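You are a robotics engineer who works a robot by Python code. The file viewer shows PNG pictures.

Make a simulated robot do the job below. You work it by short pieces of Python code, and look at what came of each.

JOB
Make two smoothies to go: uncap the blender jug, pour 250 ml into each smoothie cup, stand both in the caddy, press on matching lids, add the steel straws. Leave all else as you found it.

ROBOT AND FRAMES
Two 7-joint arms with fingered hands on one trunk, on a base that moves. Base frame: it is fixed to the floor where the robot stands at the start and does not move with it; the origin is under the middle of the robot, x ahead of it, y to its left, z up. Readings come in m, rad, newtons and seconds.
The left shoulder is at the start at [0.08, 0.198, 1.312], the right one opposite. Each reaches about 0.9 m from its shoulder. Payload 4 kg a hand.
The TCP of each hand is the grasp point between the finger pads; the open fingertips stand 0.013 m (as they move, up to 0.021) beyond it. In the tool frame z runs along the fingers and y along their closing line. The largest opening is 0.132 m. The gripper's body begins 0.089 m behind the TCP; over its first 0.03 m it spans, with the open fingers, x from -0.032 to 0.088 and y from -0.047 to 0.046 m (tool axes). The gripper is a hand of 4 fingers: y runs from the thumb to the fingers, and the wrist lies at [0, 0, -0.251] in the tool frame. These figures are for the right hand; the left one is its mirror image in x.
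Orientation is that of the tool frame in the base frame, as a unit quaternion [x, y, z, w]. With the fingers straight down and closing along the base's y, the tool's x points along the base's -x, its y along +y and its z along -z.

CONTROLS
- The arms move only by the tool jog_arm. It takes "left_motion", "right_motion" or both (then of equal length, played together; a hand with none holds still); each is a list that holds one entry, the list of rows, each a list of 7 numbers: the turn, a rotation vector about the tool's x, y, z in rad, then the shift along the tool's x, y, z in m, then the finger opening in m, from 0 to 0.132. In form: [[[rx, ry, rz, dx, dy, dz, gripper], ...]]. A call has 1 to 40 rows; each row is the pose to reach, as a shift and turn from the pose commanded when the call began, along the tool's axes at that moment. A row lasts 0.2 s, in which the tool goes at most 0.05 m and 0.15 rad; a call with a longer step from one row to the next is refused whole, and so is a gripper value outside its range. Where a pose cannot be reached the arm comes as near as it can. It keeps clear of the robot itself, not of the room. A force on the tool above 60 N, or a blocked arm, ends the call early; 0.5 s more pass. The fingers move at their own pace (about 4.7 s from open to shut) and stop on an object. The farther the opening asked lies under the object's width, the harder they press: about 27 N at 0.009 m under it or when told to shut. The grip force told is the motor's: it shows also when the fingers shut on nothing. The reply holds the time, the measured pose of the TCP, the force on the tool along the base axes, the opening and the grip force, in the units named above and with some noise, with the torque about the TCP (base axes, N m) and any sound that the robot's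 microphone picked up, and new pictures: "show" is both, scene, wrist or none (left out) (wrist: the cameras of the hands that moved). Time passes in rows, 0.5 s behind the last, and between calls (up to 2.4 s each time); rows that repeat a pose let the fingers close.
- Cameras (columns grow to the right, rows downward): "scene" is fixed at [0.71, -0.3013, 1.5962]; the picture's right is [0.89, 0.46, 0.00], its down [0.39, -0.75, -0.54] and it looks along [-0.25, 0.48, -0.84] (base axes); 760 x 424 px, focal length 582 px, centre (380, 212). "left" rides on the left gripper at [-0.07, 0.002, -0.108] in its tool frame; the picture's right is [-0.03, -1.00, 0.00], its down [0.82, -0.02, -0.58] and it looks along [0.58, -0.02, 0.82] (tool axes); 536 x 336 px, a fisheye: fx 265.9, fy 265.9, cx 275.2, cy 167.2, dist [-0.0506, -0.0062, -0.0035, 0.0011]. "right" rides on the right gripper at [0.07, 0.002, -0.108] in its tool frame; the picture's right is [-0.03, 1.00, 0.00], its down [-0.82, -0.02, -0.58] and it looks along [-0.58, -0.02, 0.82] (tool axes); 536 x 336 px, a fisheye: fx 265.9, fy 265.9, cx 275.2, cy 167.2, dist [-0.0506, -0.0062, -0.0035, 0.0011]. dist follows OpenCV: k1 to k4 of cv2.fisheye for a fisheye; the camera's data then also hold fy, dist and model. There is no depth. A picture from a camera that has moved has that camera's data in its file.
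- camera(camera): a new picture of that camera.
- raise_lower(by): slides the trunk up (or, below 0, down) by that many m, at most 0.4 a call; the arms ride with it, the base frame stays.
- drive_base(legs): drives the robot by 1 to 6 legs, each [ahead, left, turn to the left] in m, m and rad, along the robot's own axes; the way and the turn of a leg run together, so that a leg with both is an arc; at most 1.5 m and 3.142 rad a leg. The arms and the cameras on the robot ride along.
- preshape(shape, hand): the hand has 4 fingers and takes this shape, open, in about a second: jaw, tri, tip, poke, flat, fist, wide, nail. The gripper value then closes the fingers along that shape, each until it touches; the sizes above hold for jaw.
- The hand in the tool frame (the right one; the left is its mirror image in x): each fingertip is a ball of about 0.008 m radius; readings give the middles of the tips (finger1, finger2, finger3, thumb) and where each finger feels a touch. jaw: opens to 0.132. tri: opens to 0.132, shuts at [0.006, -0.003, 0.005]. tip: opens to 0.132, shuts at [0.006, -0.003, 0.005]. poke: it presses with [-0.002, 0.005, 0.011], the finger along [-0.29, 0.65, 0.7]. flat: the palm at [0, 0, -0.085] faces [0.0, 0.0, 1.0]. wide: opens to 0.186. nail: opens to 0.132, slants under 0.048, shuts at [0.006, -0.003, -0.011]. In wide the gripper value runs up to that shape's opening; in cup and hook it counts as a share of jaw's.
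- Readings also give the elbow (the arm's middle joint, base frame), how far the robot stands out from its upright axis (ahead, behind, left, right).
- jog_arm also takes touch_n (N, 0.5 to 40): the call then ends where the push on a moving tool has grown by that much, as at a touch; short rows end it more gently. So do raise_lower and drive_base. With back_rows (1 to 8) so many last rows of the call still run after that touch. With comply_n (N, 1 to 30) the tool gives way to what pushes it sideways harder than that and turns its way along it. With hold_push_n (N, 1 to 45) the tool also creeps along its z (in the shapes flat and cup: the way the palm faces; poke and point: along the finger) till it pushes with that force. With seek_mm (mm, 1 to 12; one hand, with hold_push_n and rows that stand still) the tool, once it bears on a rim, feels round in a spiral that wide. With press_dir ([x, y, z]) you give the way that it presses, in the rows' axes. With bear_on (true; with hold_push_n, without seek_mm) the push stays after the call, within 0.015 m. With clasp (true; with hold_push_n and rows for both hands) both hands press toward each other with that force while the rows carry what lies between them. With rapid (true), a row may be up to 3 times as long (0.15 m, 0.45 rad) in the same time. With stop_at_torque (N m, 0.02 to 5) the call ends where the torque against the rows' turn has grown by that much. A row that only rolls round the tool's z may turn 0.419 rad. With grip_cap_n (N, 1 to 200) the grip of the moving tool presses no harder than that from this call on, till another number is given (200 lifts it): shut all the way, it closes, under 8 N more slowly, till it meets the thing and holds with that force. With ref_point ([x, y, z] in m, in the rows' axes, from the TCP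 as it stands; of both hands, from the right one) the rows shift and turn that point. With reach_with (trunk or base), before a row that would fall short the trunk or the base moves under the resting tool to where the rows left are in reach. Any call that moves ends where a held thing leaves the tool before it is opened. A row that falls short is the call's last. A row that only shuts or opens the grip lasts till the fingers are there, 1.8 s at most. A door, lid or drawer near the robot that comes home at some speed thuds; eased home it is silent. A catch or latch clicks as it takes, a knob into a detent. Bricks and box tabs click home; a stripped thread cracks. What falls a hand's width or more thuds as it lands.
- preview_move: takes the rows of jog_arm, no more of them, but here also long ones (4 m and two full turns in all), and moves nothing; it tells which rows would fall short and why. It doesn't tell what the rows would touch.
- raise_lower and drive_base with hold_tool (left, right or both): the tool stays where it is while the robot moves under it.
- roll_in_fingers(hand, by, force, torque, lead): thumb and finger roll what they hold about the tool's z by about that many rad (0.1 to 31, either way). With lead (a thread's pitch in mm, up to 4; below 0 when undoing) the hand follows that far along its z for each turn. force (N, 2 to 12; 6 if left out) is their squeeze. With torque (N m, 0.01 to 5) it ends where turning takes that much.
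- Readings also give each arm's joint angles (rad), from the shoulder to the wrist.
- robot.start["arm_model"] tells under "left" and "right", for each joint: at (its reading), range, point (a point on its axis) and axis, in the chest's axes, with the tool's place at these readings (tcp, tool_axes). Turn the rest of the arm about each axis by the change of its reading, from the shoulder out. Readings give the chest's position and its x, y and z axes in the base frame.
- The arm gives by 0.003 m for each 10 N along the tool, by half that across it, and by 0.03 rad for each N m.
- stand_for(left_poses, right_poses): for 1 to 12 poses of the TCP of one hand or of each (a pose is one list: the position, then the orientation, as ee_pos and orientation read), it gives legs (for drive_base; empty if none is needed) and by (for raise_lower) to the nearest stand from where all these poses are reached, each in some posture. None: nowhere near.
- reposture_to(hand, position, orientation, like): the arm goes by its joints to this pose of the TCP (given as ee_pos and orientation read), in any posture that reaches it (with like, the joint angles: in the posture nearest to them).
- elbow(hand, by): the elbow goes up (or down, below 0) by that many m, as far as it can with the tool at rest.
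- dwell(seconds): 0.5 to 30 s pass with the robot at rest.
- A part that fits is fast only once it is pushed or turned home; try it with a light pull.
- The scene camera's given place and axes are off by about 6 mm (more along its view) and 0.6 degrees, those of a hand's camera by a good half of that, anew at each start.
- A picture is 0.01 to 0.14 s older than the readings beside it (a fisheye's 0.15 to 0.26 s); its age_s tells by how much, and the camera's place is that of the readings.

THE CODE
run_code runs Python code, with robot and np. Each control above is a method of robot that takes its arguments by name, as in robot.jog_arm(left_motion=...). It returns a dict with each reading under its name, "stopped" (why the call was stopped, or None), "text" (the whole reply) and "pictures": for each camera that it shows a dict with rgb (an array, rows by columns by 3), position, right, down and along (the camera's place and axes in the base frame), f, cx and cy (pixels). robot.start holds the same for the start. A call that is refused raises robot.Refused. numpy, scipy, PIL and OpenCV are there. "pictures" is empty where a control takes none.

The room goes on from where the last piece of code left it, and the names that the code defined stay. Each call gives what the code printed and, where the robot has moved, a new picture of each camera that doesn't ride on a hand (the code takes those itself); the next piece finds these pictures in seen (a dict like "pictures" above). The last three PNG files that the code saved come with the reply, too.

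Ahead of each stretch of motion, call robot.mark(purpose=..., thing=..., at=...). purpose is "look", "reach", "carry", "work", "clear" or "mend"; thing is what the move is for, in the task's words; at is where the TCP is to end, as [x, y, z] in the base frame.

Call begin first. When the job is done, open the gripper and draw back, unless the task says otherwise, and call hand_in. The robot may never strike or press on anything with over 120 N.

Request:
begin()

```text
The code runs in /workdir/runs/start0.
t: 0.0
left_ee_pos: [0.3315, 0.5054, 0.9635]
left_orientation: [0.0, 1.0, -0.001, -0.001]
left_ft_force: [0.8, -0.1, -0.6]
left_wrist_torque: [-0.01, -0.02, 0.01]
left_width: 0.1318
left_gripper_force: 0.0
left_shape: jaw
left_fingertips: [[-0.0192, 0.0741, 0.0054], [0.0182, 0.074, 0.0049], [0.0181, -0.0735, 0.0048], [-0.0178, -0.0743, 0.005]]
left_joint angles: [0.887, -0.436, 1.66, 0.721, 1.012, -2.536, 1.696]
left_elbow: [0.1442, 0.2768, 1.135]
right_ee_pos: [0.3652, -0.1343, 0.9632]
right_orientation: [0.0, 1.0, 0.0, 0.0]
right_ft_force: [0.4, -0.6, 0.8]
right_wrist_torque: [0.0, 0.03, 0.02]
right_width: 0.1319
right_gripper_force: 0.0
right_shape: jaw
right_fingertips: [[0.0178, 0.0737, 0.0046], [-0.0181, 0.0742, 0.0051], [-0.0179, -0.0737, 0.005], [0.0181, -0.0745, 0.0049]]
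right_joint angles: [-0.216, -0.92, 1.627, 1.346, 1.878, 2.827, 0.524]
right_elbow: [0.0837, -0.1971, 1.1044]
trunk travel left (down, up): [-0.721, 0.119]
robot x, y, heading: [0.0011, 0.0004, 0.001]
stands out: [0.426, 0.275, 0.589, 0.289]
chest position: [0.0019, 0.0004, 1.3106]
chest axes: [[1.0, 0.0, -0.0011], [0.0, 1.0, -0.0008], [0.0011, 0.0008, 1.0]]
at 0 s; pictures: scene
```

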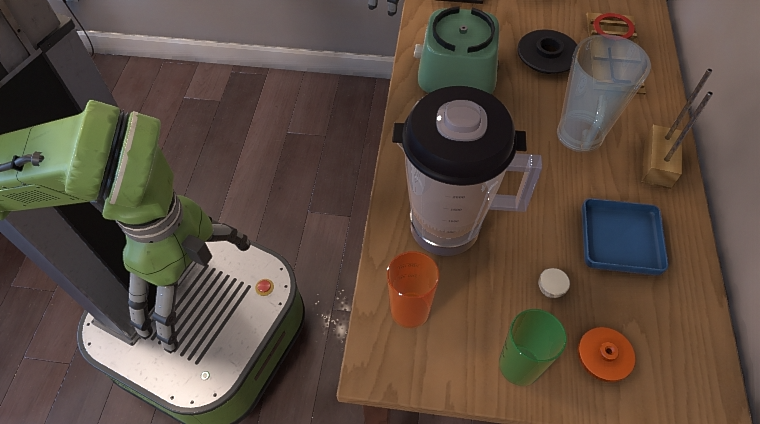

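```python
from PIL import Image
import cv2, json
s=robot.start
print(s.keys())
print(s['arm_model'])
def save(rgb,name,scale=1,crop=None):
    im=Image.fromarray(rgb)
    if crop: im=im.crop(crop)
    if scale!=1: im=im.resize((int(im.width*scale),int(im.height*scale)),Image.LANCZOS)
    im.save(name)
pics={}
for c in ['scene','left','right']:
    r=robot.camera(camera=c)
    p=r['pictures'][c]; pics[c]=p
    print(c,{k:v for k,v in p.items() if k!='rgb'})
    save(p['rgb'],c+'.png',2)
```

```text
dict_keys(['stopped', 'text', 't', 'left_ee_pos', 'left_orientation', 'left_ft_force', 'left_wrist_torque', 'left_width', 'left_gripper_force', 'left_shape', 'left_fingertips', 'left_joint angles', 'left_elbow', 'right_ee_pos', 'right_orientation', 'right_ft_force', 'right_wrist_torque', 'right_width', 'right_gripper_force', 'right_shape', 'right_fingertips', 'right_joint angles', 'right_elbow', 'trunk travel left (down, up)', 'robot x, y, heading', 'stands out', 'chest position', 'chest axes', 'pictures', 'arm_model'])
{'left': {'at': [0.8868, -0.43563, 1.65998, 0.72152, 1.01247, -2.53596, 1.69663], 'range': [[-1.8675, 1.8675], [-1.15192, 2.16421], [-0.45379, 1.65806], [0.03491, 2.56563], [-2.86234, 2.86234], [-2.86234, 2.86234], [-3.00197, 3.00197]], 'point': [[0.0785, 0.1965, 0.1004], [0.0786, 0.1965, 0.0004], [0.034, 0.1417, -0.152], [0.1416, 0.2737, -0.1749], [0.2073, 0.3543, -0.1725], [0.3292, 0.5039, -0.0962], [0.3293, 0.5039, -0.1662]], 'axis': [[-0.0011, -0.0008, 1.0], [0.775, -0.6319, 0.0003], [0.775, -0.6319, 0.0003], [0.775, -0.6319, 0.0003], [-0.5876, -0.7208, -0.3676], [-0.1092, -0.8595, 0.4993], [-0.0012, -0.0009, 1.0]], 'slides': [False, False, False, False, False, False, False], 'tcp': [0.3295, 0.5041, -0.3476], 'tool_axes': [[-1.0, -0.0001, -0.0012], [-0.0001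, 1.0, 0.0009], [0.0012, 0.0009, -1.0]]}, 'right': {'at': [-0.21677, -0.91944, 1.6263, 1.34582, 1.87745, 2.82778, 0.52325], 'range': [[-1.8675, 1.8675], [-1.15192, 2.16421], [-0.45379, 1.65806], [0.03491, 2.56563], [-2.86234, 2.86234], [-2.86234, 2.86234], [-3.00197, 3.00197]], 'point': [[0.0785, -0.1986, 0.1001], [0.0786, -0.1985, 0.0001], [-0.0517, -0.2272, -0.1019], [0.0817, -0.1977, -0.206], [0.1825, -0.1756, -0.1926], [0.3619, -0.1361, -0.0962], [0.362, -0.136, -0.1662]], 'axis': [[0.0011, 0.0008, -1.0], [0.215, -0.9766, -0.0005], [0.215, -0.9766, -0.0005], [0.215, -0.9766, -0.0005], [0.8649, 0.1902, 0.4645], [0.7508, 0.4332, -0.4986], [0.0015, 0.0011, -1.0]], 'slides': [False, False, False, False, False, False, False], 'tcp': [0.3623, -0.1358, -0.3476], 'tool_axes': [[-1.0, 0.0001, -0.0015], [0.0001, 1.0, 0.0011], [0.0015, 0.0011, -1.0]]}}
scene {'position': array([ 0.71  , -0.3013,  1.5962]), 'right': array([0.8859, 0.4638, 0.    ]), 'down': array([ 0.3902, -0.7454, -0.5405]), 'along': array([-0.2507,  0.4789, -0.8413]), 'f': 582.5, 'cx': 380.0, 'cy': 212.0, 'age_s': 0.066}
left {'position': array([0.4012, 0.5066, 1.0704]), 'right': array([ 0.0252, -0.9997,  0.0015]), 'down': array([-0.8149, -0.0196,  0.5793]), 'along': array([-0.579 , -0.0158, -0.8152]), 'f': 265.9, 'cx': 275.2, 'cy': 167.2, 'fy': 265.9, 'dist': array([-0.0506, -0.0062, -0.0035,  0.0011]), 'model': 'fisheye', 'age_s': 0.153}
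right {'position': array([ 0.2945, -0.131 ,  1.0716]), 'right': array([0.0251, 0.9997, 0.0018]), 'down': array([ 0.8161, -0.0216,  0.5774]), 'along': array([ 0.5773, -0.0131, -0.8165]), 'f': 265.9, 'cx': 275.2, 'cy': 167.2, 'fy': 265.9, 'dist': array([-0.0506, -0.0062, -0.0035,  0.0011]), 'model': 'fisheye', 'age_s': 0.185}
at 0 s; pictures: scene.png, left.png, right.png
```

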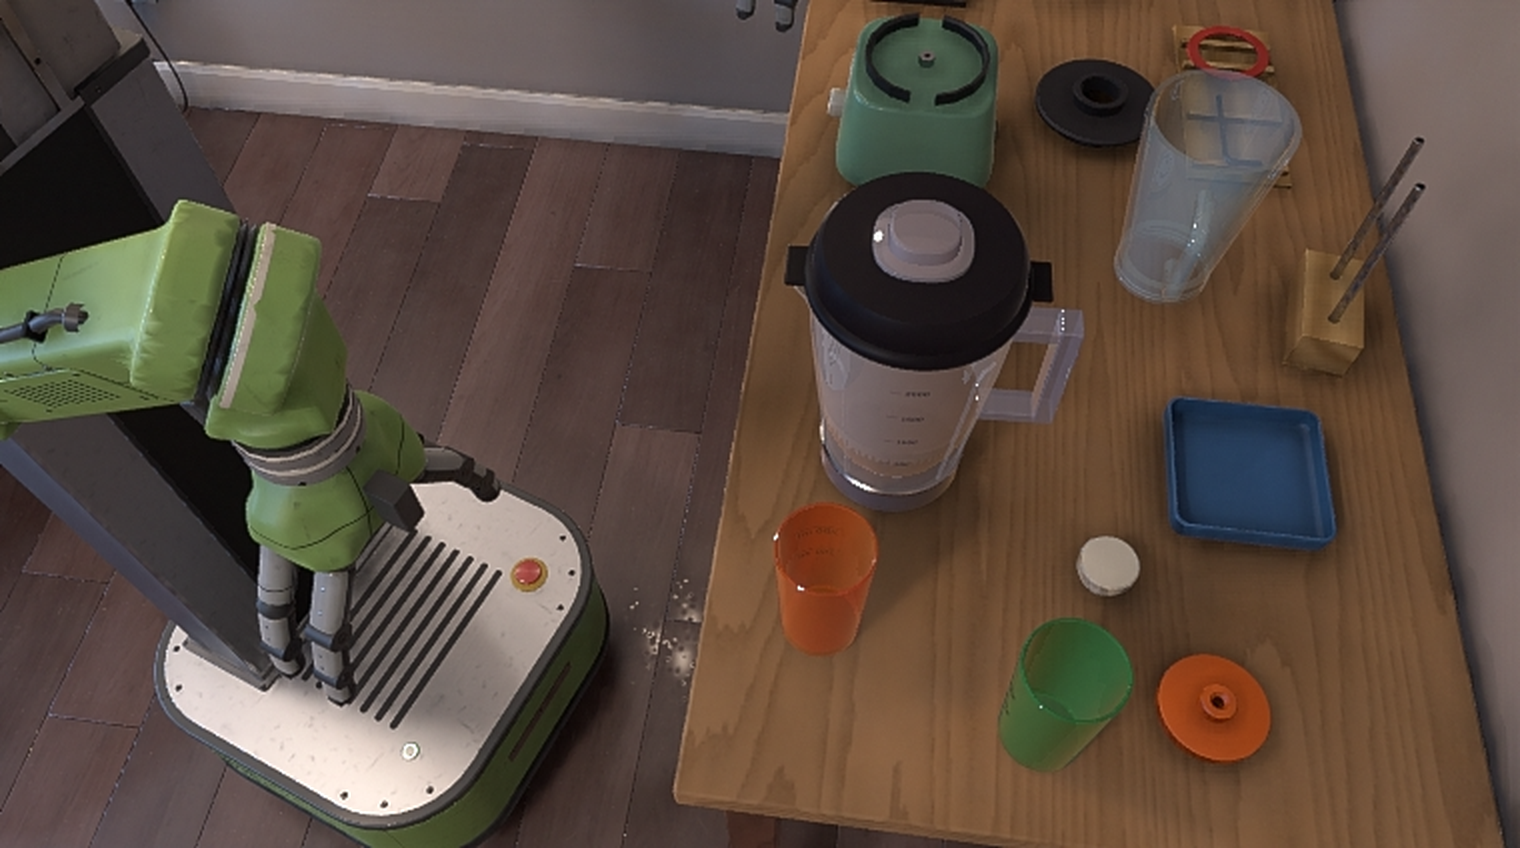

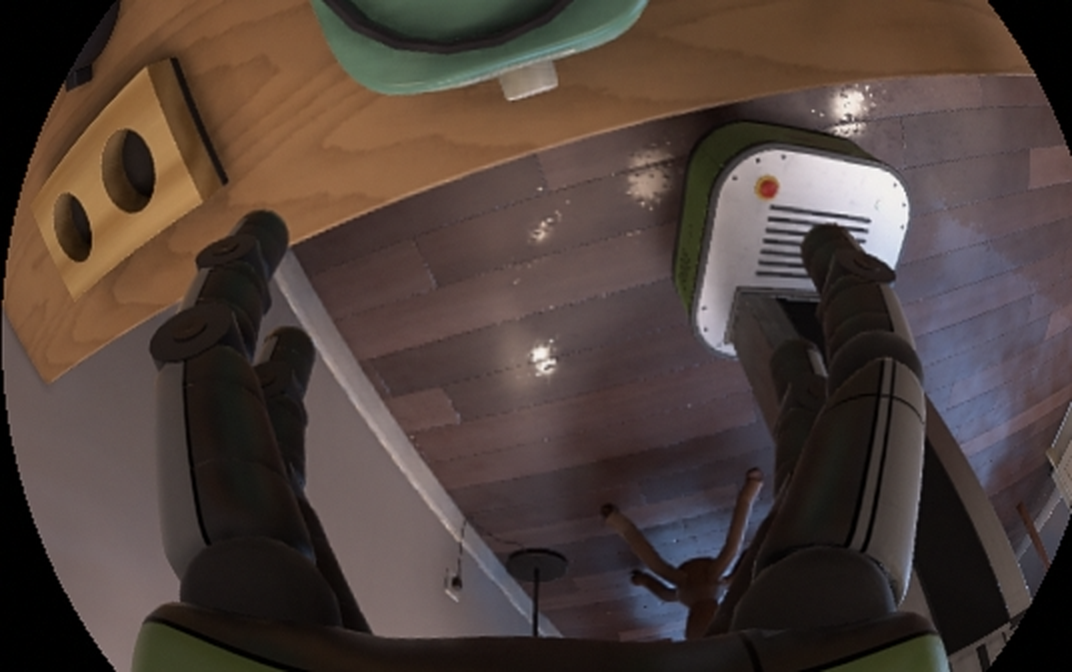

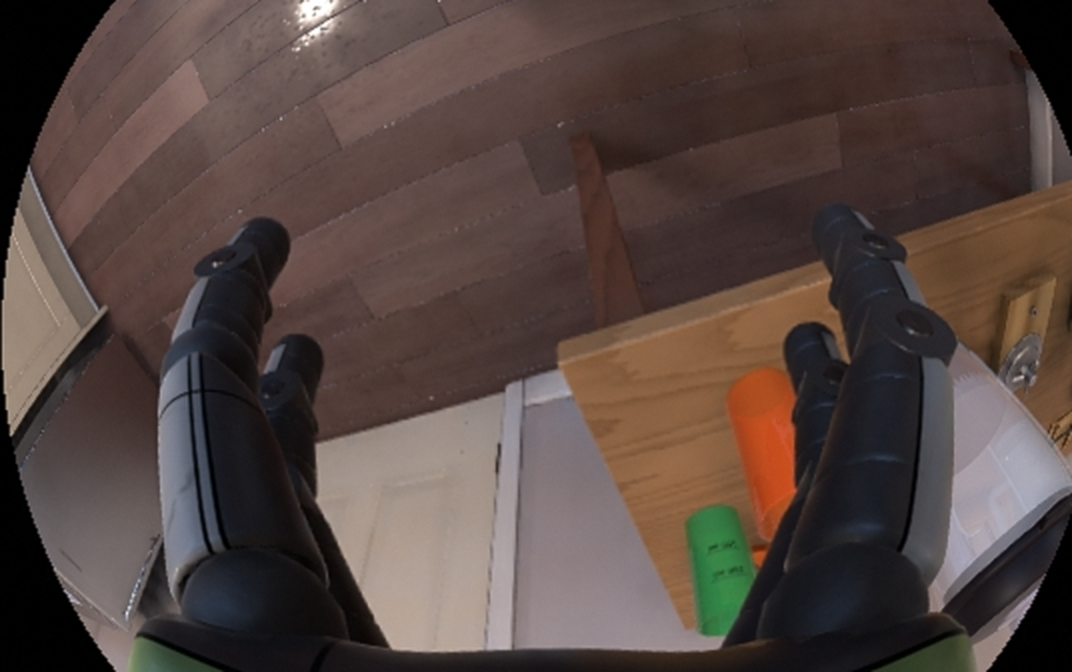

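```python
def avgpic(c,n=6):
    ps=[robot.camera(camera=c)['pictures'][c] for i in range(n)]
    p=dict(ps[-1]); p['rgb']=np.clip(np.mean([q['rgb'].astype(float) for q in ps],0),0,255).round().astype(np.uint8)
    for k in ['position','right','down','along']:
        p[k]=np.mean([q[k] for q in ps],0)
    return p
S0=avgpic('scene'); L0=avgpic('left'); R0=avgpic('right')
def gam(rgb,g=0.7): return (255*(rgb/255.)**g).astype(np.uint8)
save(gam(S0['rgb']),'a.png',4,(370,0,740,220))
save(gam(S0['rgb']),'b.png',4,(340,190,710,424))
save(gam(R0['rgb']),'c.png',4,(270,80,536,336))
print(robot.camera(camera='scene')['text'])
```

```text
taken
at 0 s; pictures: a.png, b.png, c.png
```

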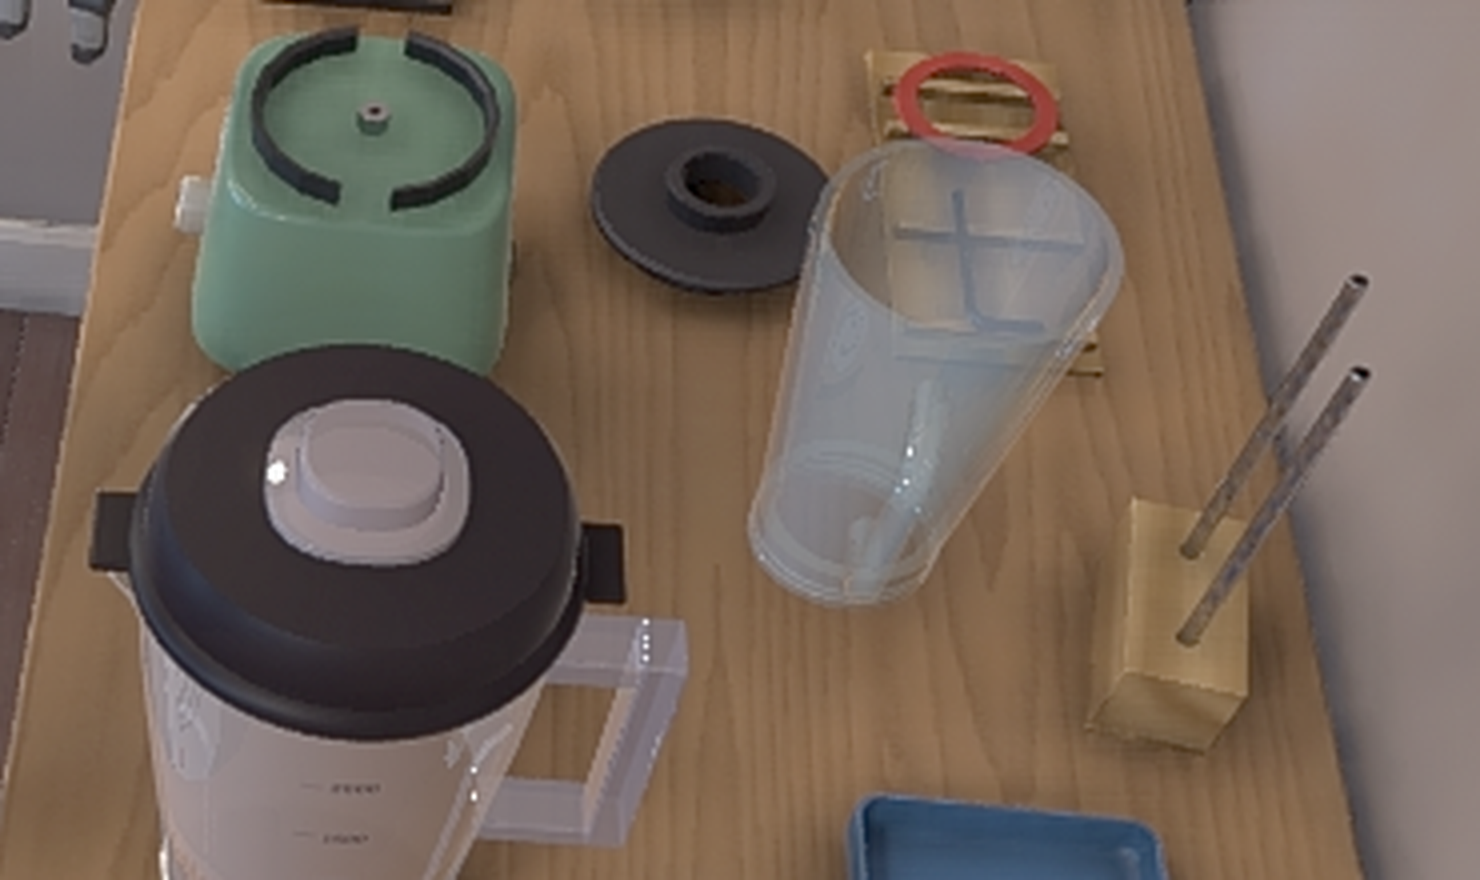

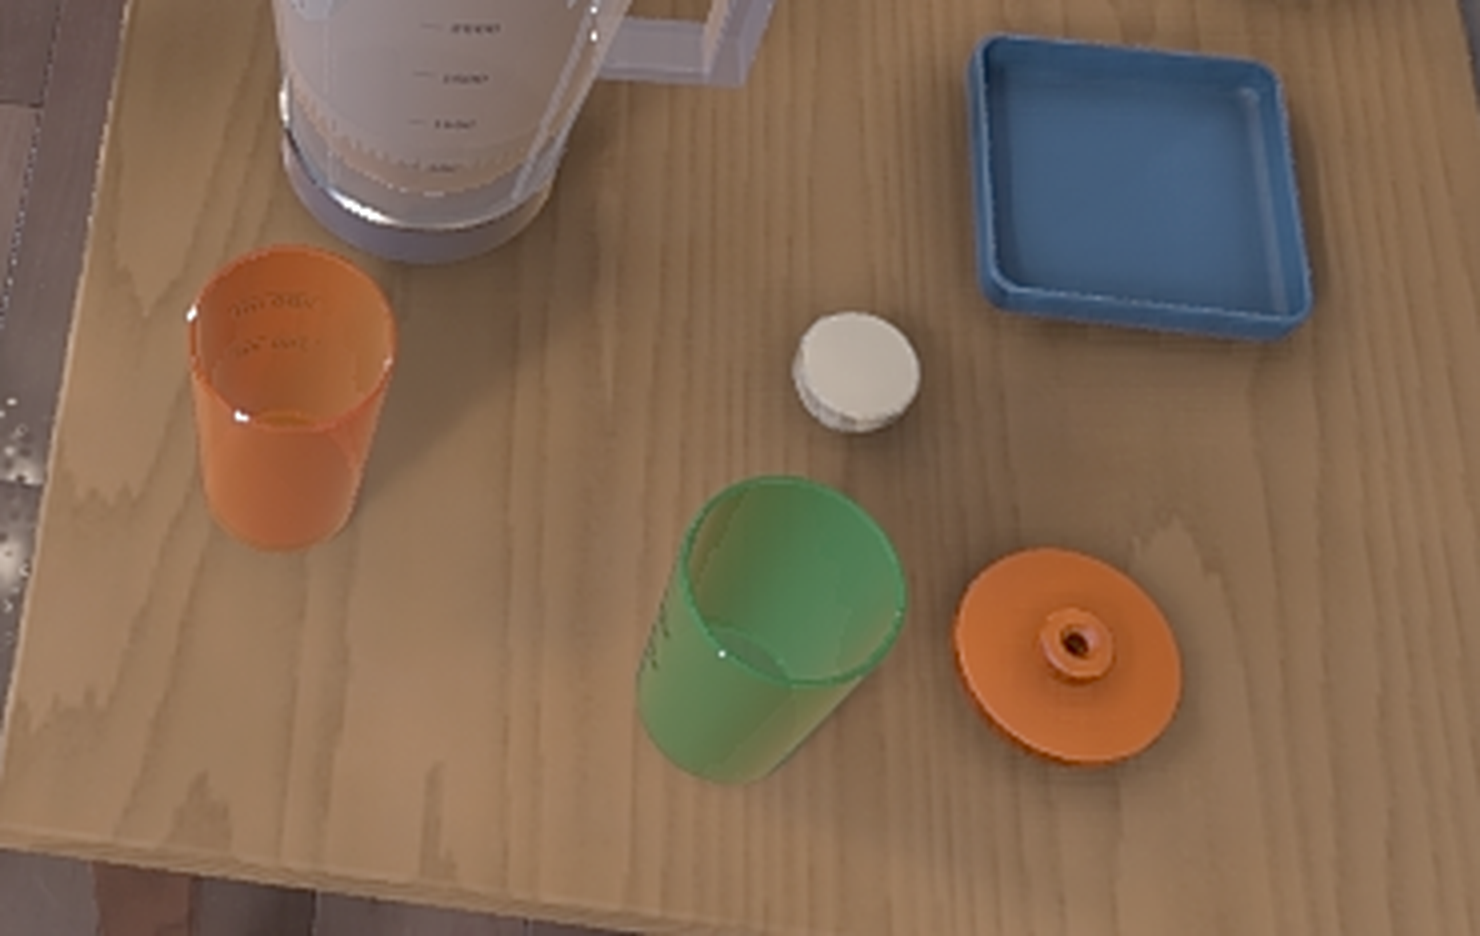

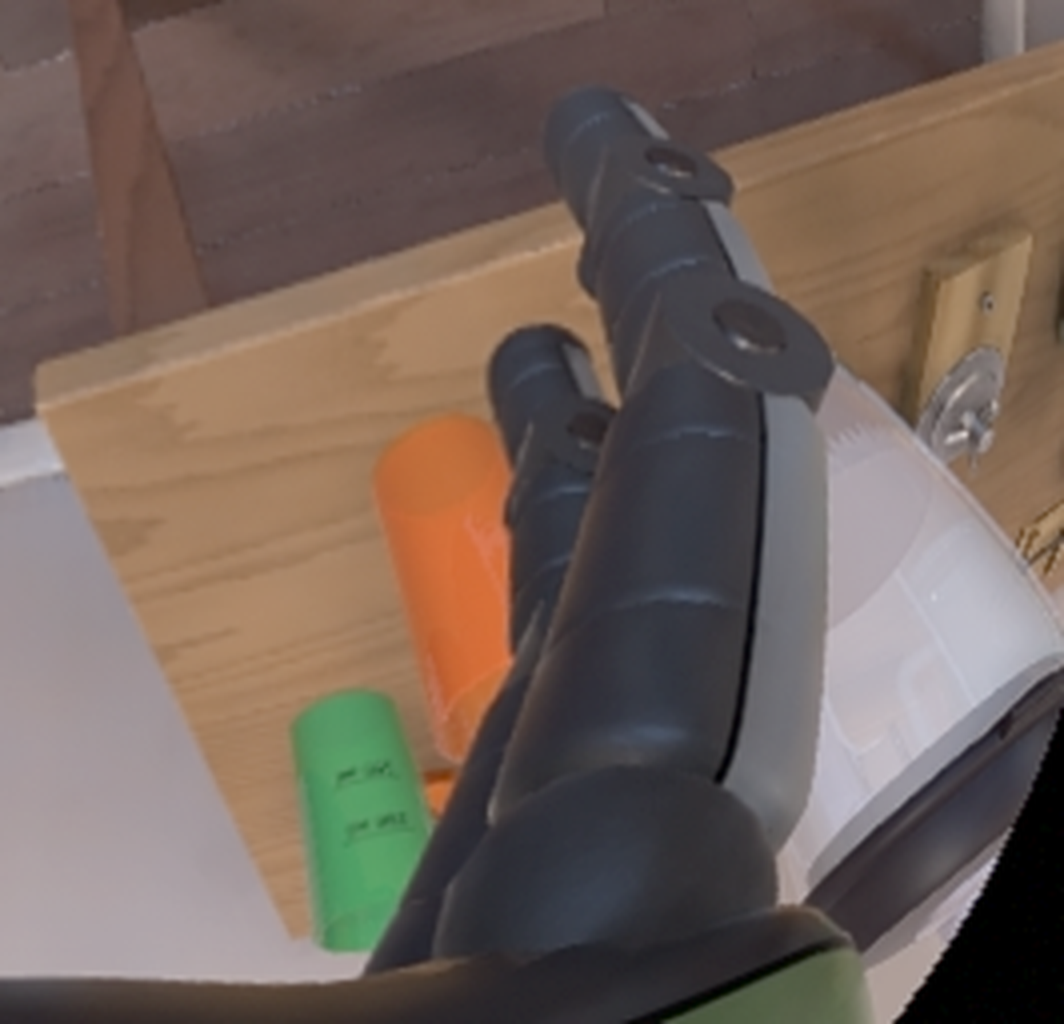

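```python
from scipy.spatial.transform import Rotation as Rot, Slerp
from scipy.optimize import least_squares
np.set_printoptions(precision=4,suppress=True,linewidth=160)
def camR(p):
    M=np.array([p['right'],p['down'],p['along']]).T
    U,_,Vt=np.linalg.svd(M); return U@Vt
def ray(p,uv):
    u,v=uv
    if p.get('model')=='fisheye':
        x=(u-p['cx'])/p['f']; y=(v-p['cy'])/p['fy']; td=np.hypot(x,y); k=p['dist']; t=td
        for i in range(30):
            f=t*(1+k[0]*t**2+k[1]*t**4+k[2]*t**6+k[3]*t**8)-td
            df=1+3*k[0]*t**2+5*k[1]*t**4+7*k[2]*t**6+9*k[3]*t**8
            t-=f/df
        d=np.array([np.sin(t)*x/max(td,1e-9),np.sin(t)*y/max(td,1e-9),np.cos(t)])
    else:
        d=np.array([(u-p['cx'])/p['f'],(v-p['cy'])/p['f'],1.]); d/=np.linalg.norm(d)
    return np.array(p['position']),camR(p)@d
def proj(p,X):
    X=np.atleast_2d(X); c=(X-np.array(p['position']))@camR(p)
    if p.get('model')=='fisheye':
        r=np.hypot(c[:,0],c[:,1]); t=np.arctan2(r,c[:,2]); k=p['dist']
        td=t*(1+k[0]*t**2+k[1]*t**4+k[2]*t**6+k[3]*t**8)
        return np.c_[p['cx']+p['f']*td*c[:,0]/np.maximum(r,1e-9),p['cy']+p['fy']*td*c[:,1]/np.maximum(r,1e-9)]
    return np.c_[p['cx']+p['f']*c[:,0]/c[:,2],p['cy']+p['f']*c[:,1]/c[:,2]]
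def onz(p,uv,z):
    o,d=ray(p,uv); return o+d*(z-o[2])/d[2]
def tri(*obs):
    A=np.zeros((3,3));b=np.zeros(3);rs=[]
    for p,uv in obs:
        o,d=ray(p,uv); M=np.eye(3)-np.outer(d,d); A+=M;b+=M@o; rs.append((o,M))
    X=np.linalg.solve(A,b); return X,[round(float(np.linalg.norm(M@(X-o))),4) for o,M in rs]
def px(x,y,scale,x0=0,y0=0): return (x0+(x+.5)/scale-.5,y0+(y+.5)/scale-.5)
print('corner',tri((S0,px(675,792,2)),(R0,px(38,408,4,270,80))))
print('knob',tri((S0,px(180,200,4,370,0)),(L0,px(530,92,2))))
print('caddy corner',tri((S0,px(450,12,4,370,0)),(L0,px(177,58,2))))
print('caddy corner',tri((S0,px(265,3,4,370,0)),(L0,px(229,182,2))))
save(gam(L0['rgb']),'a.png',5,(0,0,200,200))
save(gam(S0['rgb']),'b.png',6,(385,80,555,260))
```

```text
corner (array([ 0.5488, -0.1286,  0.7516]), [0.0023, 0.0023])
knob (array([0.3594, 0.5154, 0.8065]), [0.0002, 0.0002])
caddy corner (array([0.4087, 0.757 , 0.7691]), [0.0002, 0.0002])
caddy corner (array([0.3073, 0.7332, 0.7556]), [0.002, 0.002])
at 0 s; pictures: a.png, b.png
```

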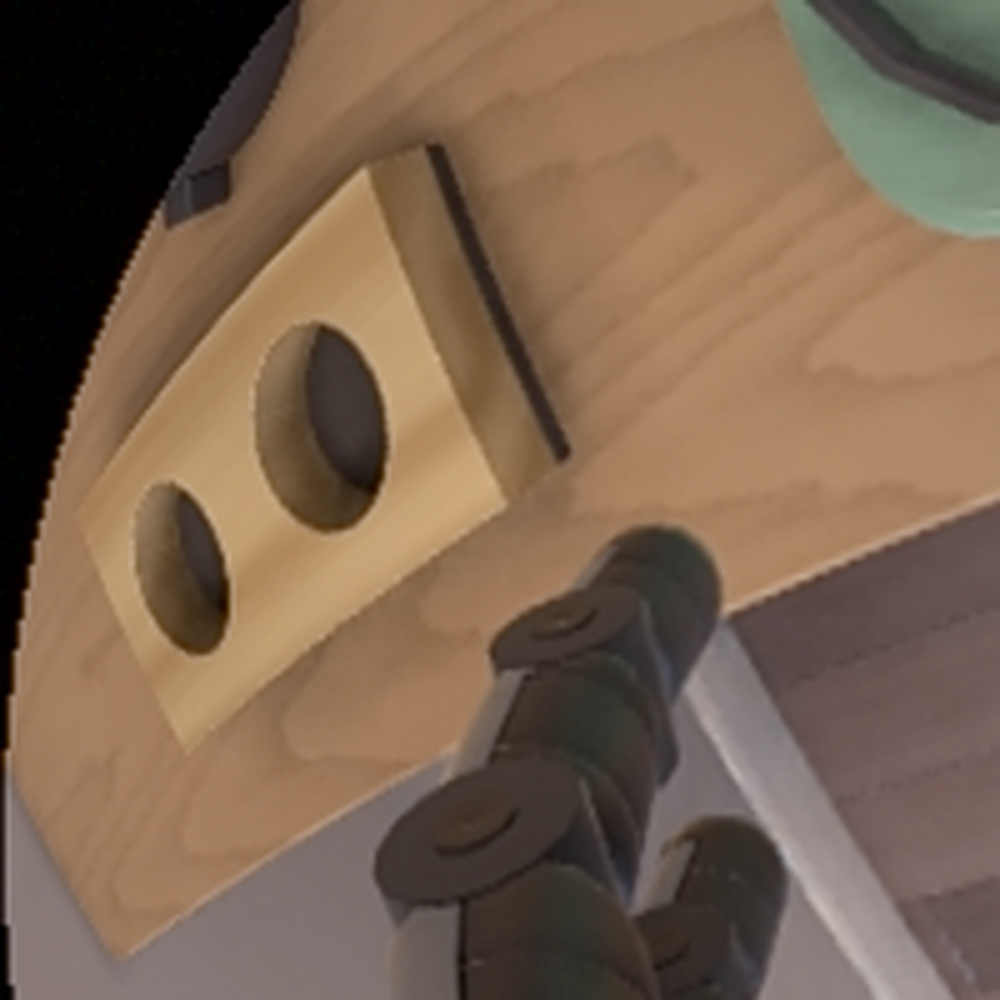

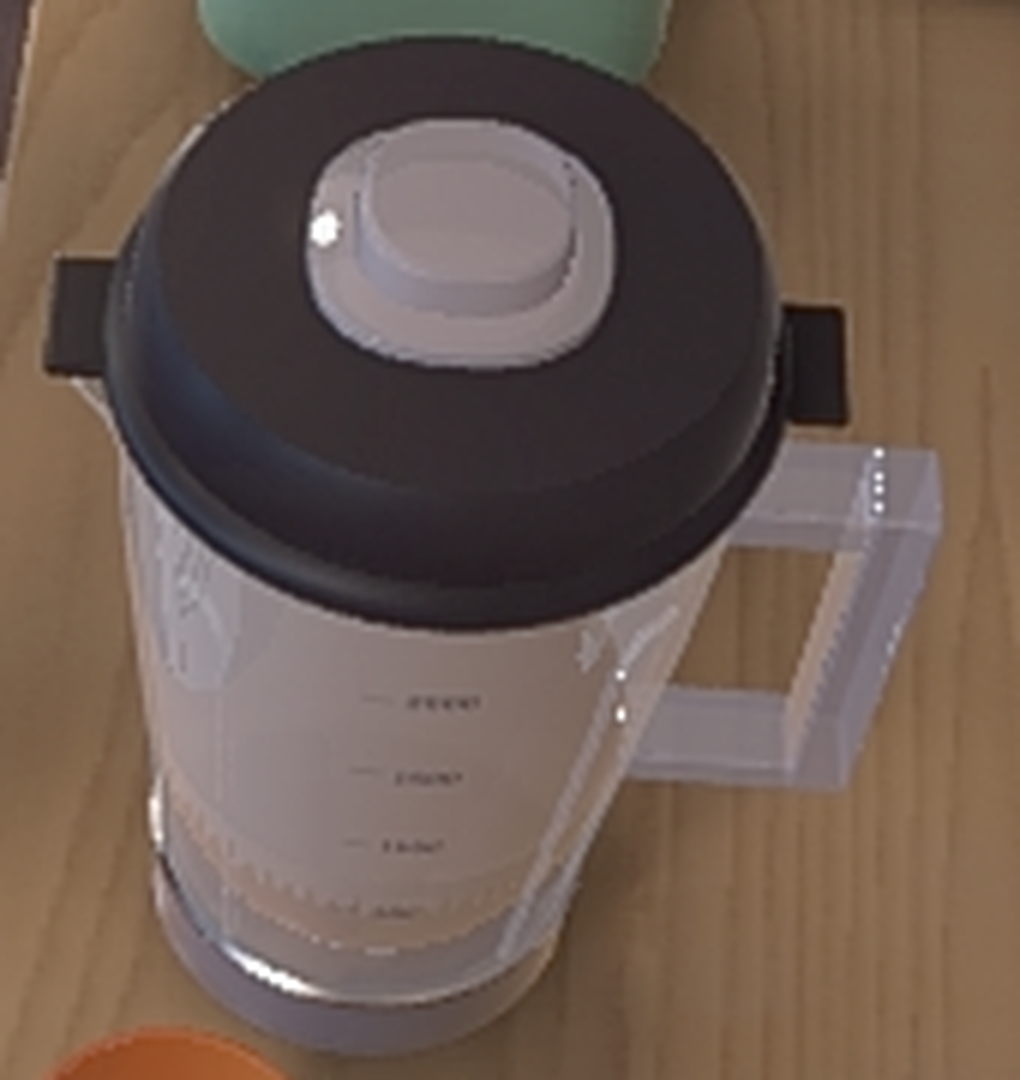

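```python
ZT=0.752
def ortho(p,z,x0,x1,y0,y1,res=0.001,g=0.75):
    xs=np.arange(x1,x0,-res); ys=np.arange(y1,y0,-res)
    X,Y=np.meshgrid(xs,ys,indexing='ij')
    P=np.c_[X.ravel(),Y.ravel(),np.full(X.size,z)]
    uv=proj(p,P).astype(np.float32)
    c=(P-p['position'])@camR(p); bad=c[:,2]/np.linalg.norm(c,axis=1)<0.35
    uv[bad]=-10
    im=cv2.remap(gam(p['rgb'],g),uv[:,0].reshape(X.shape),uv[:,1].reshape(X.shape),cv2.INTER_CUBIC)
    return im
def grid(im,x0,x1,y0,y1,res,step=0.1):
    im=im.copy()
    for x in np.arange(np.ceil(x0/step)*step,x1,step):
        r=int(round((x1-x)/res)); cv2.line(im,(0,r),(im.shape[1],r),(255,255,0),1); cv2.putText(im,'%.2f'%x,(2,r-2),0,0.45,(255,255,255),1)
    for y in np.arange(np.ceil(y0/step)*step,y1,step):
        c=int(round((y1-y)/res)); cv2.line(im,(c,0),(c,im.shape[0]),(255,255,0),1); cv2.putText(im,'%.2f'%y,(c+2,12),0,0.45,(255,255,255),1)
    return im
B=(0.0,1.2,-0.25,1.3)
a=ortho(S0,ZT,*B); b=ortho(L0,ZT,*B)
m=a.sum(2)<10; a[m]=b[m]
save(grid(a,*B,0.001),'a.png')
for n,uv in dict(c0=px(675,792,2),c1=px(808,0,2),f0=px(1335,0,2),f1=px(1500,840,2),e=px(1150,846,2)).items(): print(n,onz(S0,uv,ZT))
print('left corner',onz(L0,px(122,962,5),ZT))
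```

```text
c0 [ 0.5493 -0.1263  0.752 ]
c1 [0.2426 0.7067 0.752 ]
f0 [0.7677 0.9815 0.752 ]
f1 [1.078  0.1129 0.752 ]
e [ 0.862  -0.0047  0.752 ]
left corner [0.0741 1.1932 0.752 ]
at 0 s; pictures: a.png
```

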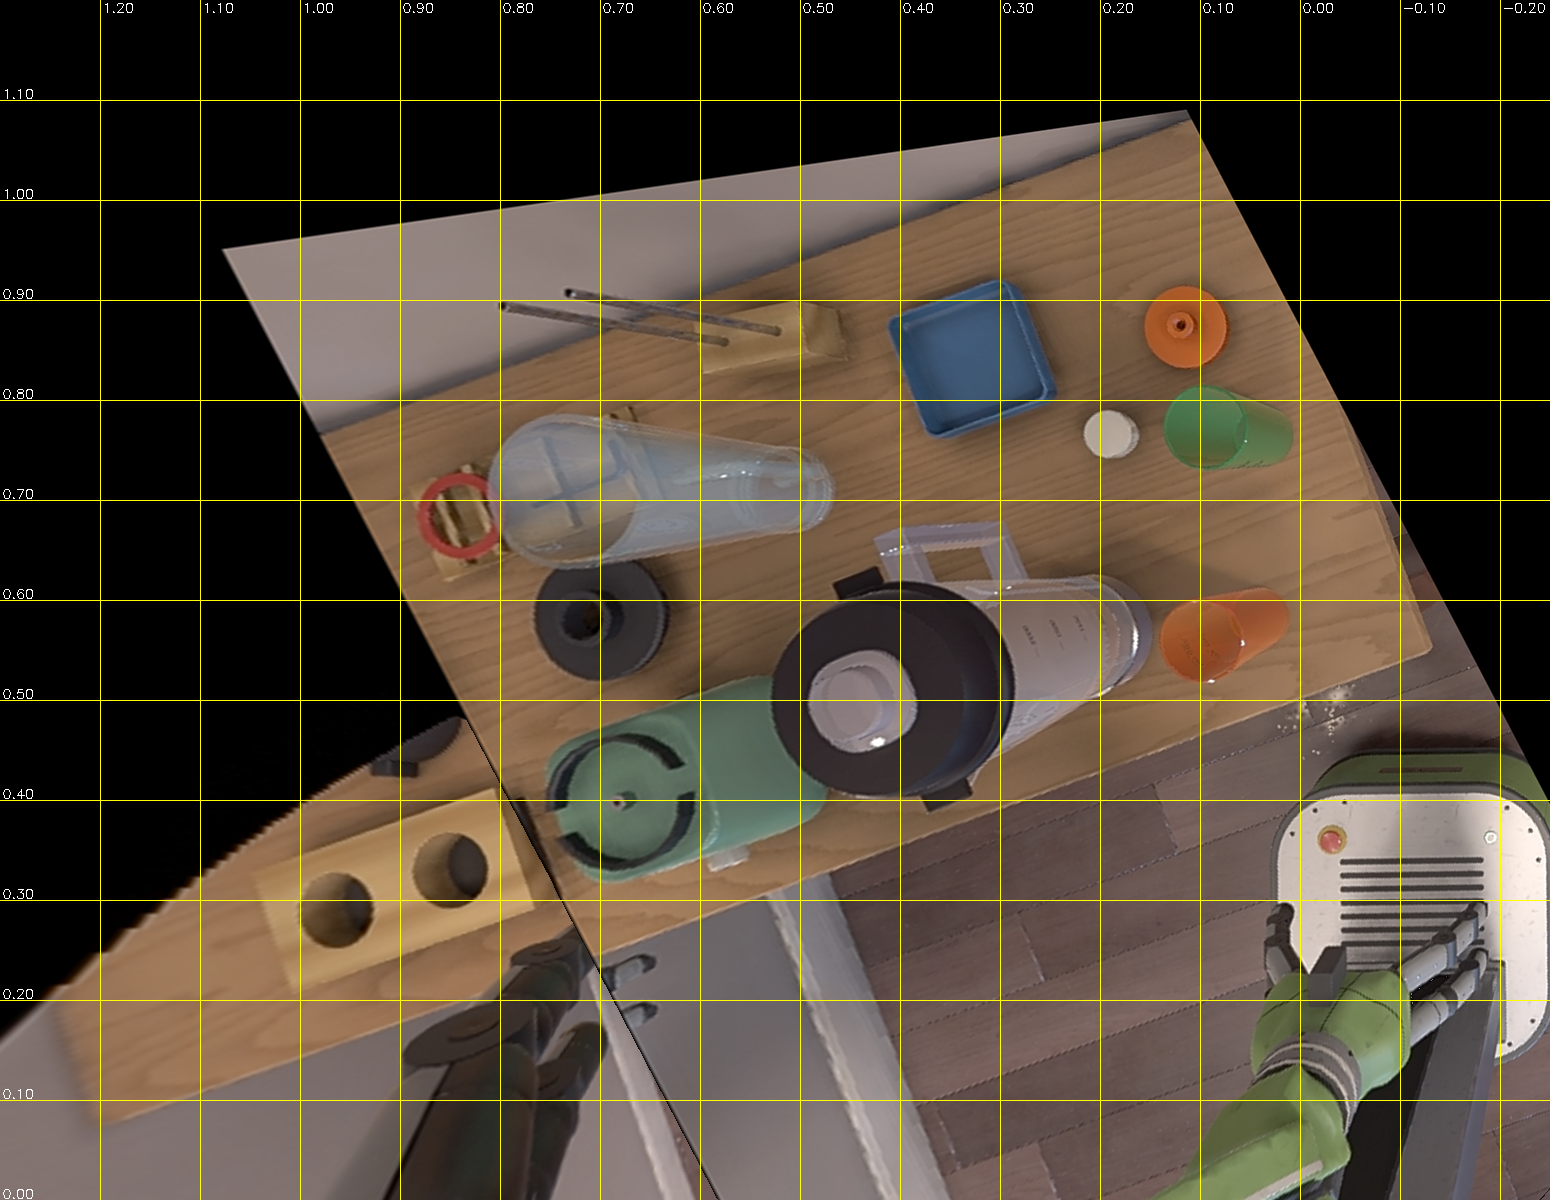

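```python
TH=np.radians(20.1); TO=np.array([0.549,-0.127,0]); TU=np.array([np.cos(TH),np.sin(TH),0]); TV=np.array([-np.sin(TH),np.cos(TH),0]); Z=np.array([0,0,1.])
def T2B(u,v,z=0): return TO+u*TU+v*TV+z*Z
def B2T(X): X=np.array(X,float); X=np.r_[X,0][:3]; return np.array([(X-TO)@TU,(X-TO)@TV,X[2]])
def circfit(P):
    P=np.array(P)[:,:2]; A=np.c_[2*P,np.ones(len(P))]; s_=np.linalg.lstsq(A,(P**2).sum(1),rcond=None)[0]
    r=np.sqrt(s_[2]+s_[0]**2+s_[1]**2); return s_[:2],r,np.std(np.linalg.norm(P-s_[:2],axis=1))
def cf(p,pts,z): return circfit([onz(p,q,z) for q in pts])
J=lambda L:[px(x,y,6,385,80) for x,y in L]
base=J([(157,900),(180,965),(250,1025),(370,1052),(470,1025),(540,965),(562,915)])
print('jug base',cf(S0,base,ZT))
skirt=J([(105,350),(140,480),(250,580),(470,632),(650,590),(760,490),(790,400)])
top=J([(460,35),(300,65),(185,160),(160,270),(250,420),(480,495),(680,430),(765,290),(720,150),(600,60)])
flange=J([(460,118),(350,150),(305,230),(345,325),(480,370),(585,330),(618,250),(570,150)])
knob=J([(460,120),(385,140),(358,195),(390,260),(475,283),(550,260),(577,210),(540,140)])
for n,c in dict(skirt=skirt,top=top,flange=flange,knob=knob).items():
    for z in [0.98,1.0,1.02,1.04,1.06]:
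        print(n,z,cf(S0,c,z))
Bc=lambda L:[px(x,y,4,340,190) for x,y in L]
ob=Bc([(203,480),(215,520),(245,543),(280,550),(320,540),(348,515),(358,480)])
ot=Bc([(290,245),(225,268),(190,335),(210,398),(290,430),(365,400),(397,335),(365,270)])
gb=Bc([(637,700),(650,745),(685,775),(730,784),(765,775)])
gt=Bc([(780,476),(710,500),(680,565),(715,650),(810,686),(880,655),(907,595),(865,510)])
print('ob',cf(S0,ob,ZT)); print('gb',cf(S0,gb,ZT))
for z in [0.86,0.87,0.88,0.89,0.9]:
    print(z,cf(S0,ot,z),cf(S0,gt,z))
```

```text
jug base (array([0.5665, 0.2066]), np.float64(0.05827932646174902), np.float64(0.00074883946579124))
skirt 0.98 (array([0.5662, 0.2046]), np.float64(0.0779430224936821), np.float64(0.0006640657574525885))
skirt 1.0 (array([0.5709, 0.1882]), np.float64(0.0754132262426684), np.float64(0.0006425121788270466))
skirt 1.02 (array([0.5755, 0.1718]), np.float64(0.07288342999165459), np.float64(0.0006209586002015309))
skirt 1.04 (array([0.5802, 0.1554]), np.float64(0.07035363374064355), np.float64(0.0005994050215759827))
skirt 1.06 (array([0.5849, 0.139 ]), np.float64(0.06782383748963443), np.float64(0.0005778514429504504))
top 0.98 (array([0.5579, 0.2352]), np.float64(0.07055821897558416), np.float64(0.000992852701657207))
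top 1.0 (array([0.5629, 0.2178]), np.float64(0.06826811125160967), np.float64(0.0009606276869977817))
top 1.02 (array([0.5678, 0.2004]), np.float64(0.06597800352763764), np.float64(0.0009284026723383388))
top 1.04 (array([0.5727, 0.183 ]), np.float64(0.0636878958036656), np.float64(0.0008961776576789087))
top 1.06 (array([0.5777, 0.1655]), np.float64(0.06139778807969319), np.float64(0.0008639526430194563))
flange 0.98 (array([0.5564, 0.2388]), np.float64(0.03804462877493104), np.float64(0.0011428306242674039))
flange 1.0 (array([0.5614, 0.2213]), np.float64(0.036809814468700304), np.float64(0.0011057377770013418))
flange 1.02 (array([0.5664, 0.2037]), np.float64(0.03557500016247338), np.float64(0.0010686449297352858))
flange 1.04 (array([0.5714, 0.1862]), np.float64(0.03434018585624359), np.float64(0.001031552082469206))
flange 1.06 (array([0.5763, 0.1687]), np.float64(0.03310537155001075), np.float64(0.0009944592352031576))
knob 0.98 (array([0.5523, 0.2507]), np.float64(0.026035861912979436), np.float64(0.0004989070614056045))
knob 1.0 (array([0.5574, 0.2328]), np.float64(0.02519081608653241), np.float64(0.0004827140376663485))
knob 1.02 (array([0.5625, 0.2149]), np.float64(0.024345770260080373), np.float64(0.00046652101392715437))
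knob 1.04 (array([0.5676, 0.197 ]), np.float64(0.023500724433627353), np.float64(0.0004503279901879176))
knob 1.06 (array([0.5728, 0.1791]), np.float64(0.022655678607171253), np.float64(0.0004341349664486982))
ob (array([0.5822, 0.0418]), np.float64(0.030307645989645447), np.float64(0.00038715706089881253))
gb (array([0.7642, 0.0345]), np.float64(0.028812966230940207), np.float64(0.0003192344294572769))
0.86 (array([0.579, 0.048]), np.float64(0.03637127691948046), np.float64(0.0009166946164457277)) (array([0.7647, 0.0441]), np.float64(0.03676285941171167), np.float64(0.0005451172488932493))
0.87 (array([0.5808, 0.0433]), np.float64(0.03587723621152055), np.float64(0.0009042429101642344)) (array([0.7639, 0.0394]), np.float64(0.036263499734840714), np.float64(0.0005377127766181466))
0.88 (array([0.5826, 0.0385]), np.float64(0.035383195503566375), np.float64(0.0008917912038827185)) (array([0.7632, 0.0347]), np.float64(0.03576414005795065), np.float64(0.0005303083043430506))
0.89 (array([0.5844, 0.0338]), np.float64(0.03488915479562303), np.float64(0.0008793394976011958)) (array([0.7625, 0.03  ]), np.float64(0.03526478038107055), np.float64(0.0005229038320679438))
0.9 (array([0.5861, 0.029 ]), np.float64(0.03439511408766843), np.float64(0.0008668877913196626)) (array([0.7617, 0.0253]), np.float64(0.034765420704199655), np.float64(0.0005154993597928713))
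at 0 s; pictures: none, as the robot has not moved
```

```python
def orthoT(p,z,u0,u1,v0,v1,res=0.001,g=0.75):
    us=np.arange(u1,u0,-res); vs=np.arange(v1,v0,-res)
    U,V=np.meshgrid(us,vs,indexing='ij')
    P=TO+U.reshape(-1,1)*TU+V.reshape(-1,1)*TV+z*Z
    uv=proj(p,P).astype(np.float32)
    c=(P-p['position'])@camR(p); bad=c[:,2]/np.linalg.norm(c,axis=1)<0.35
    uv[bad]=-10
    return cv2.remap(gam(p['rgb'],g),uv[:,0].reshape(U.shape),uv[:,1].reshape(U.shape),cv2.INTER_CUBIC)
BT=(-0.1,0.65,-0.05,1.45)
a=orthoT(S0,ZT,*BT); b=orthoT(L0,ZT,*BT); m=a.sum(2)<10; a[m]=b[m]
save(grid(a,*BT,0.001),'a.png')
save(grid(orthoT(R0,ZT,*BT),*BT,0.001),'b.png')
def onplane(p,uv,P0,n):
    o,d=ray(p,uv); return o+d*((P0-o)@n)/(d@n)
JC=np.array([0.5665,0.2066,ZT]); print('jug',B2T(JC))
for n,q in dict(top_far=(935,452),top_near=(941,530),bot_near=(845,792),in_top=(835,552),in_bot=(783,770),in_bot_far=(790,697),root_bot=(625,778),root_top=(728,543)).items():
    sgn=1 if 'far' in n else -1
    print(n,B2T(onplane(S0,J([q])[0],JC+sgn*0.012*TV,TV))-B2T(JC))
print('spout',B2T(onplane(S0,J([(72,380)])[0],JC,TV))-B2T(JC),B2T(onplane(S0,J([(118,440)])[0],JC,TV))-B2T(JC))
for q in [(55,257),(47,373),(843,308),(849,425)]:
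    print('tab',B2T(onz(S0,J([q])[0],0.985))-B2T(JC))
A=lambda L:[px(x,y,4,370,0) for x,y in L]
for z in [0.87,0.89,0.91]: print('blender top',z,B2T(onz(S0,A([(373,118)])[0],z)))
print('knob',B2T([0.3594,0.5154,0.8065]))
```

```text
jug [0.1311 0.3073 0.752 ]
top_far [0.1178 0.012  0.195 ]
top_near [ 0.1185 -0.012   0.1963]
bot_near [ 0.1197 -0.012   0.0844]
in_top [ 0.0967 -0.012   0.1839]
in_bot [ 0.1025 -0.012   0.0913]
in_bot_far [0.1044 0.012  0.0901]
root_bot [ 0.0638 -0.012   0.0797]
root_top [ 0.0719 -0.012   0.1831]
spout [-0.0857  0.      0.2036] [-0.0741  0.      0.1829]
tab [-0.0917  0.0116  0.233 ]
tab [-0.0894 -0.0229  0.233 ]
tab [0.0884 0.0199 0.233 ]
tab [ 0.0897 -0.0143  0.233 ]
blender top 0.87 [0.1297 0.6637 0.87  ]
blender top 0.89 [0.1287 0.6394 0.89  ]
blender top 0.91 [0.1276 0.6151 0.91  ]
knob [0.0427 0.6684 0.8065]
at 0 s; pictures: a.png, b.png
```

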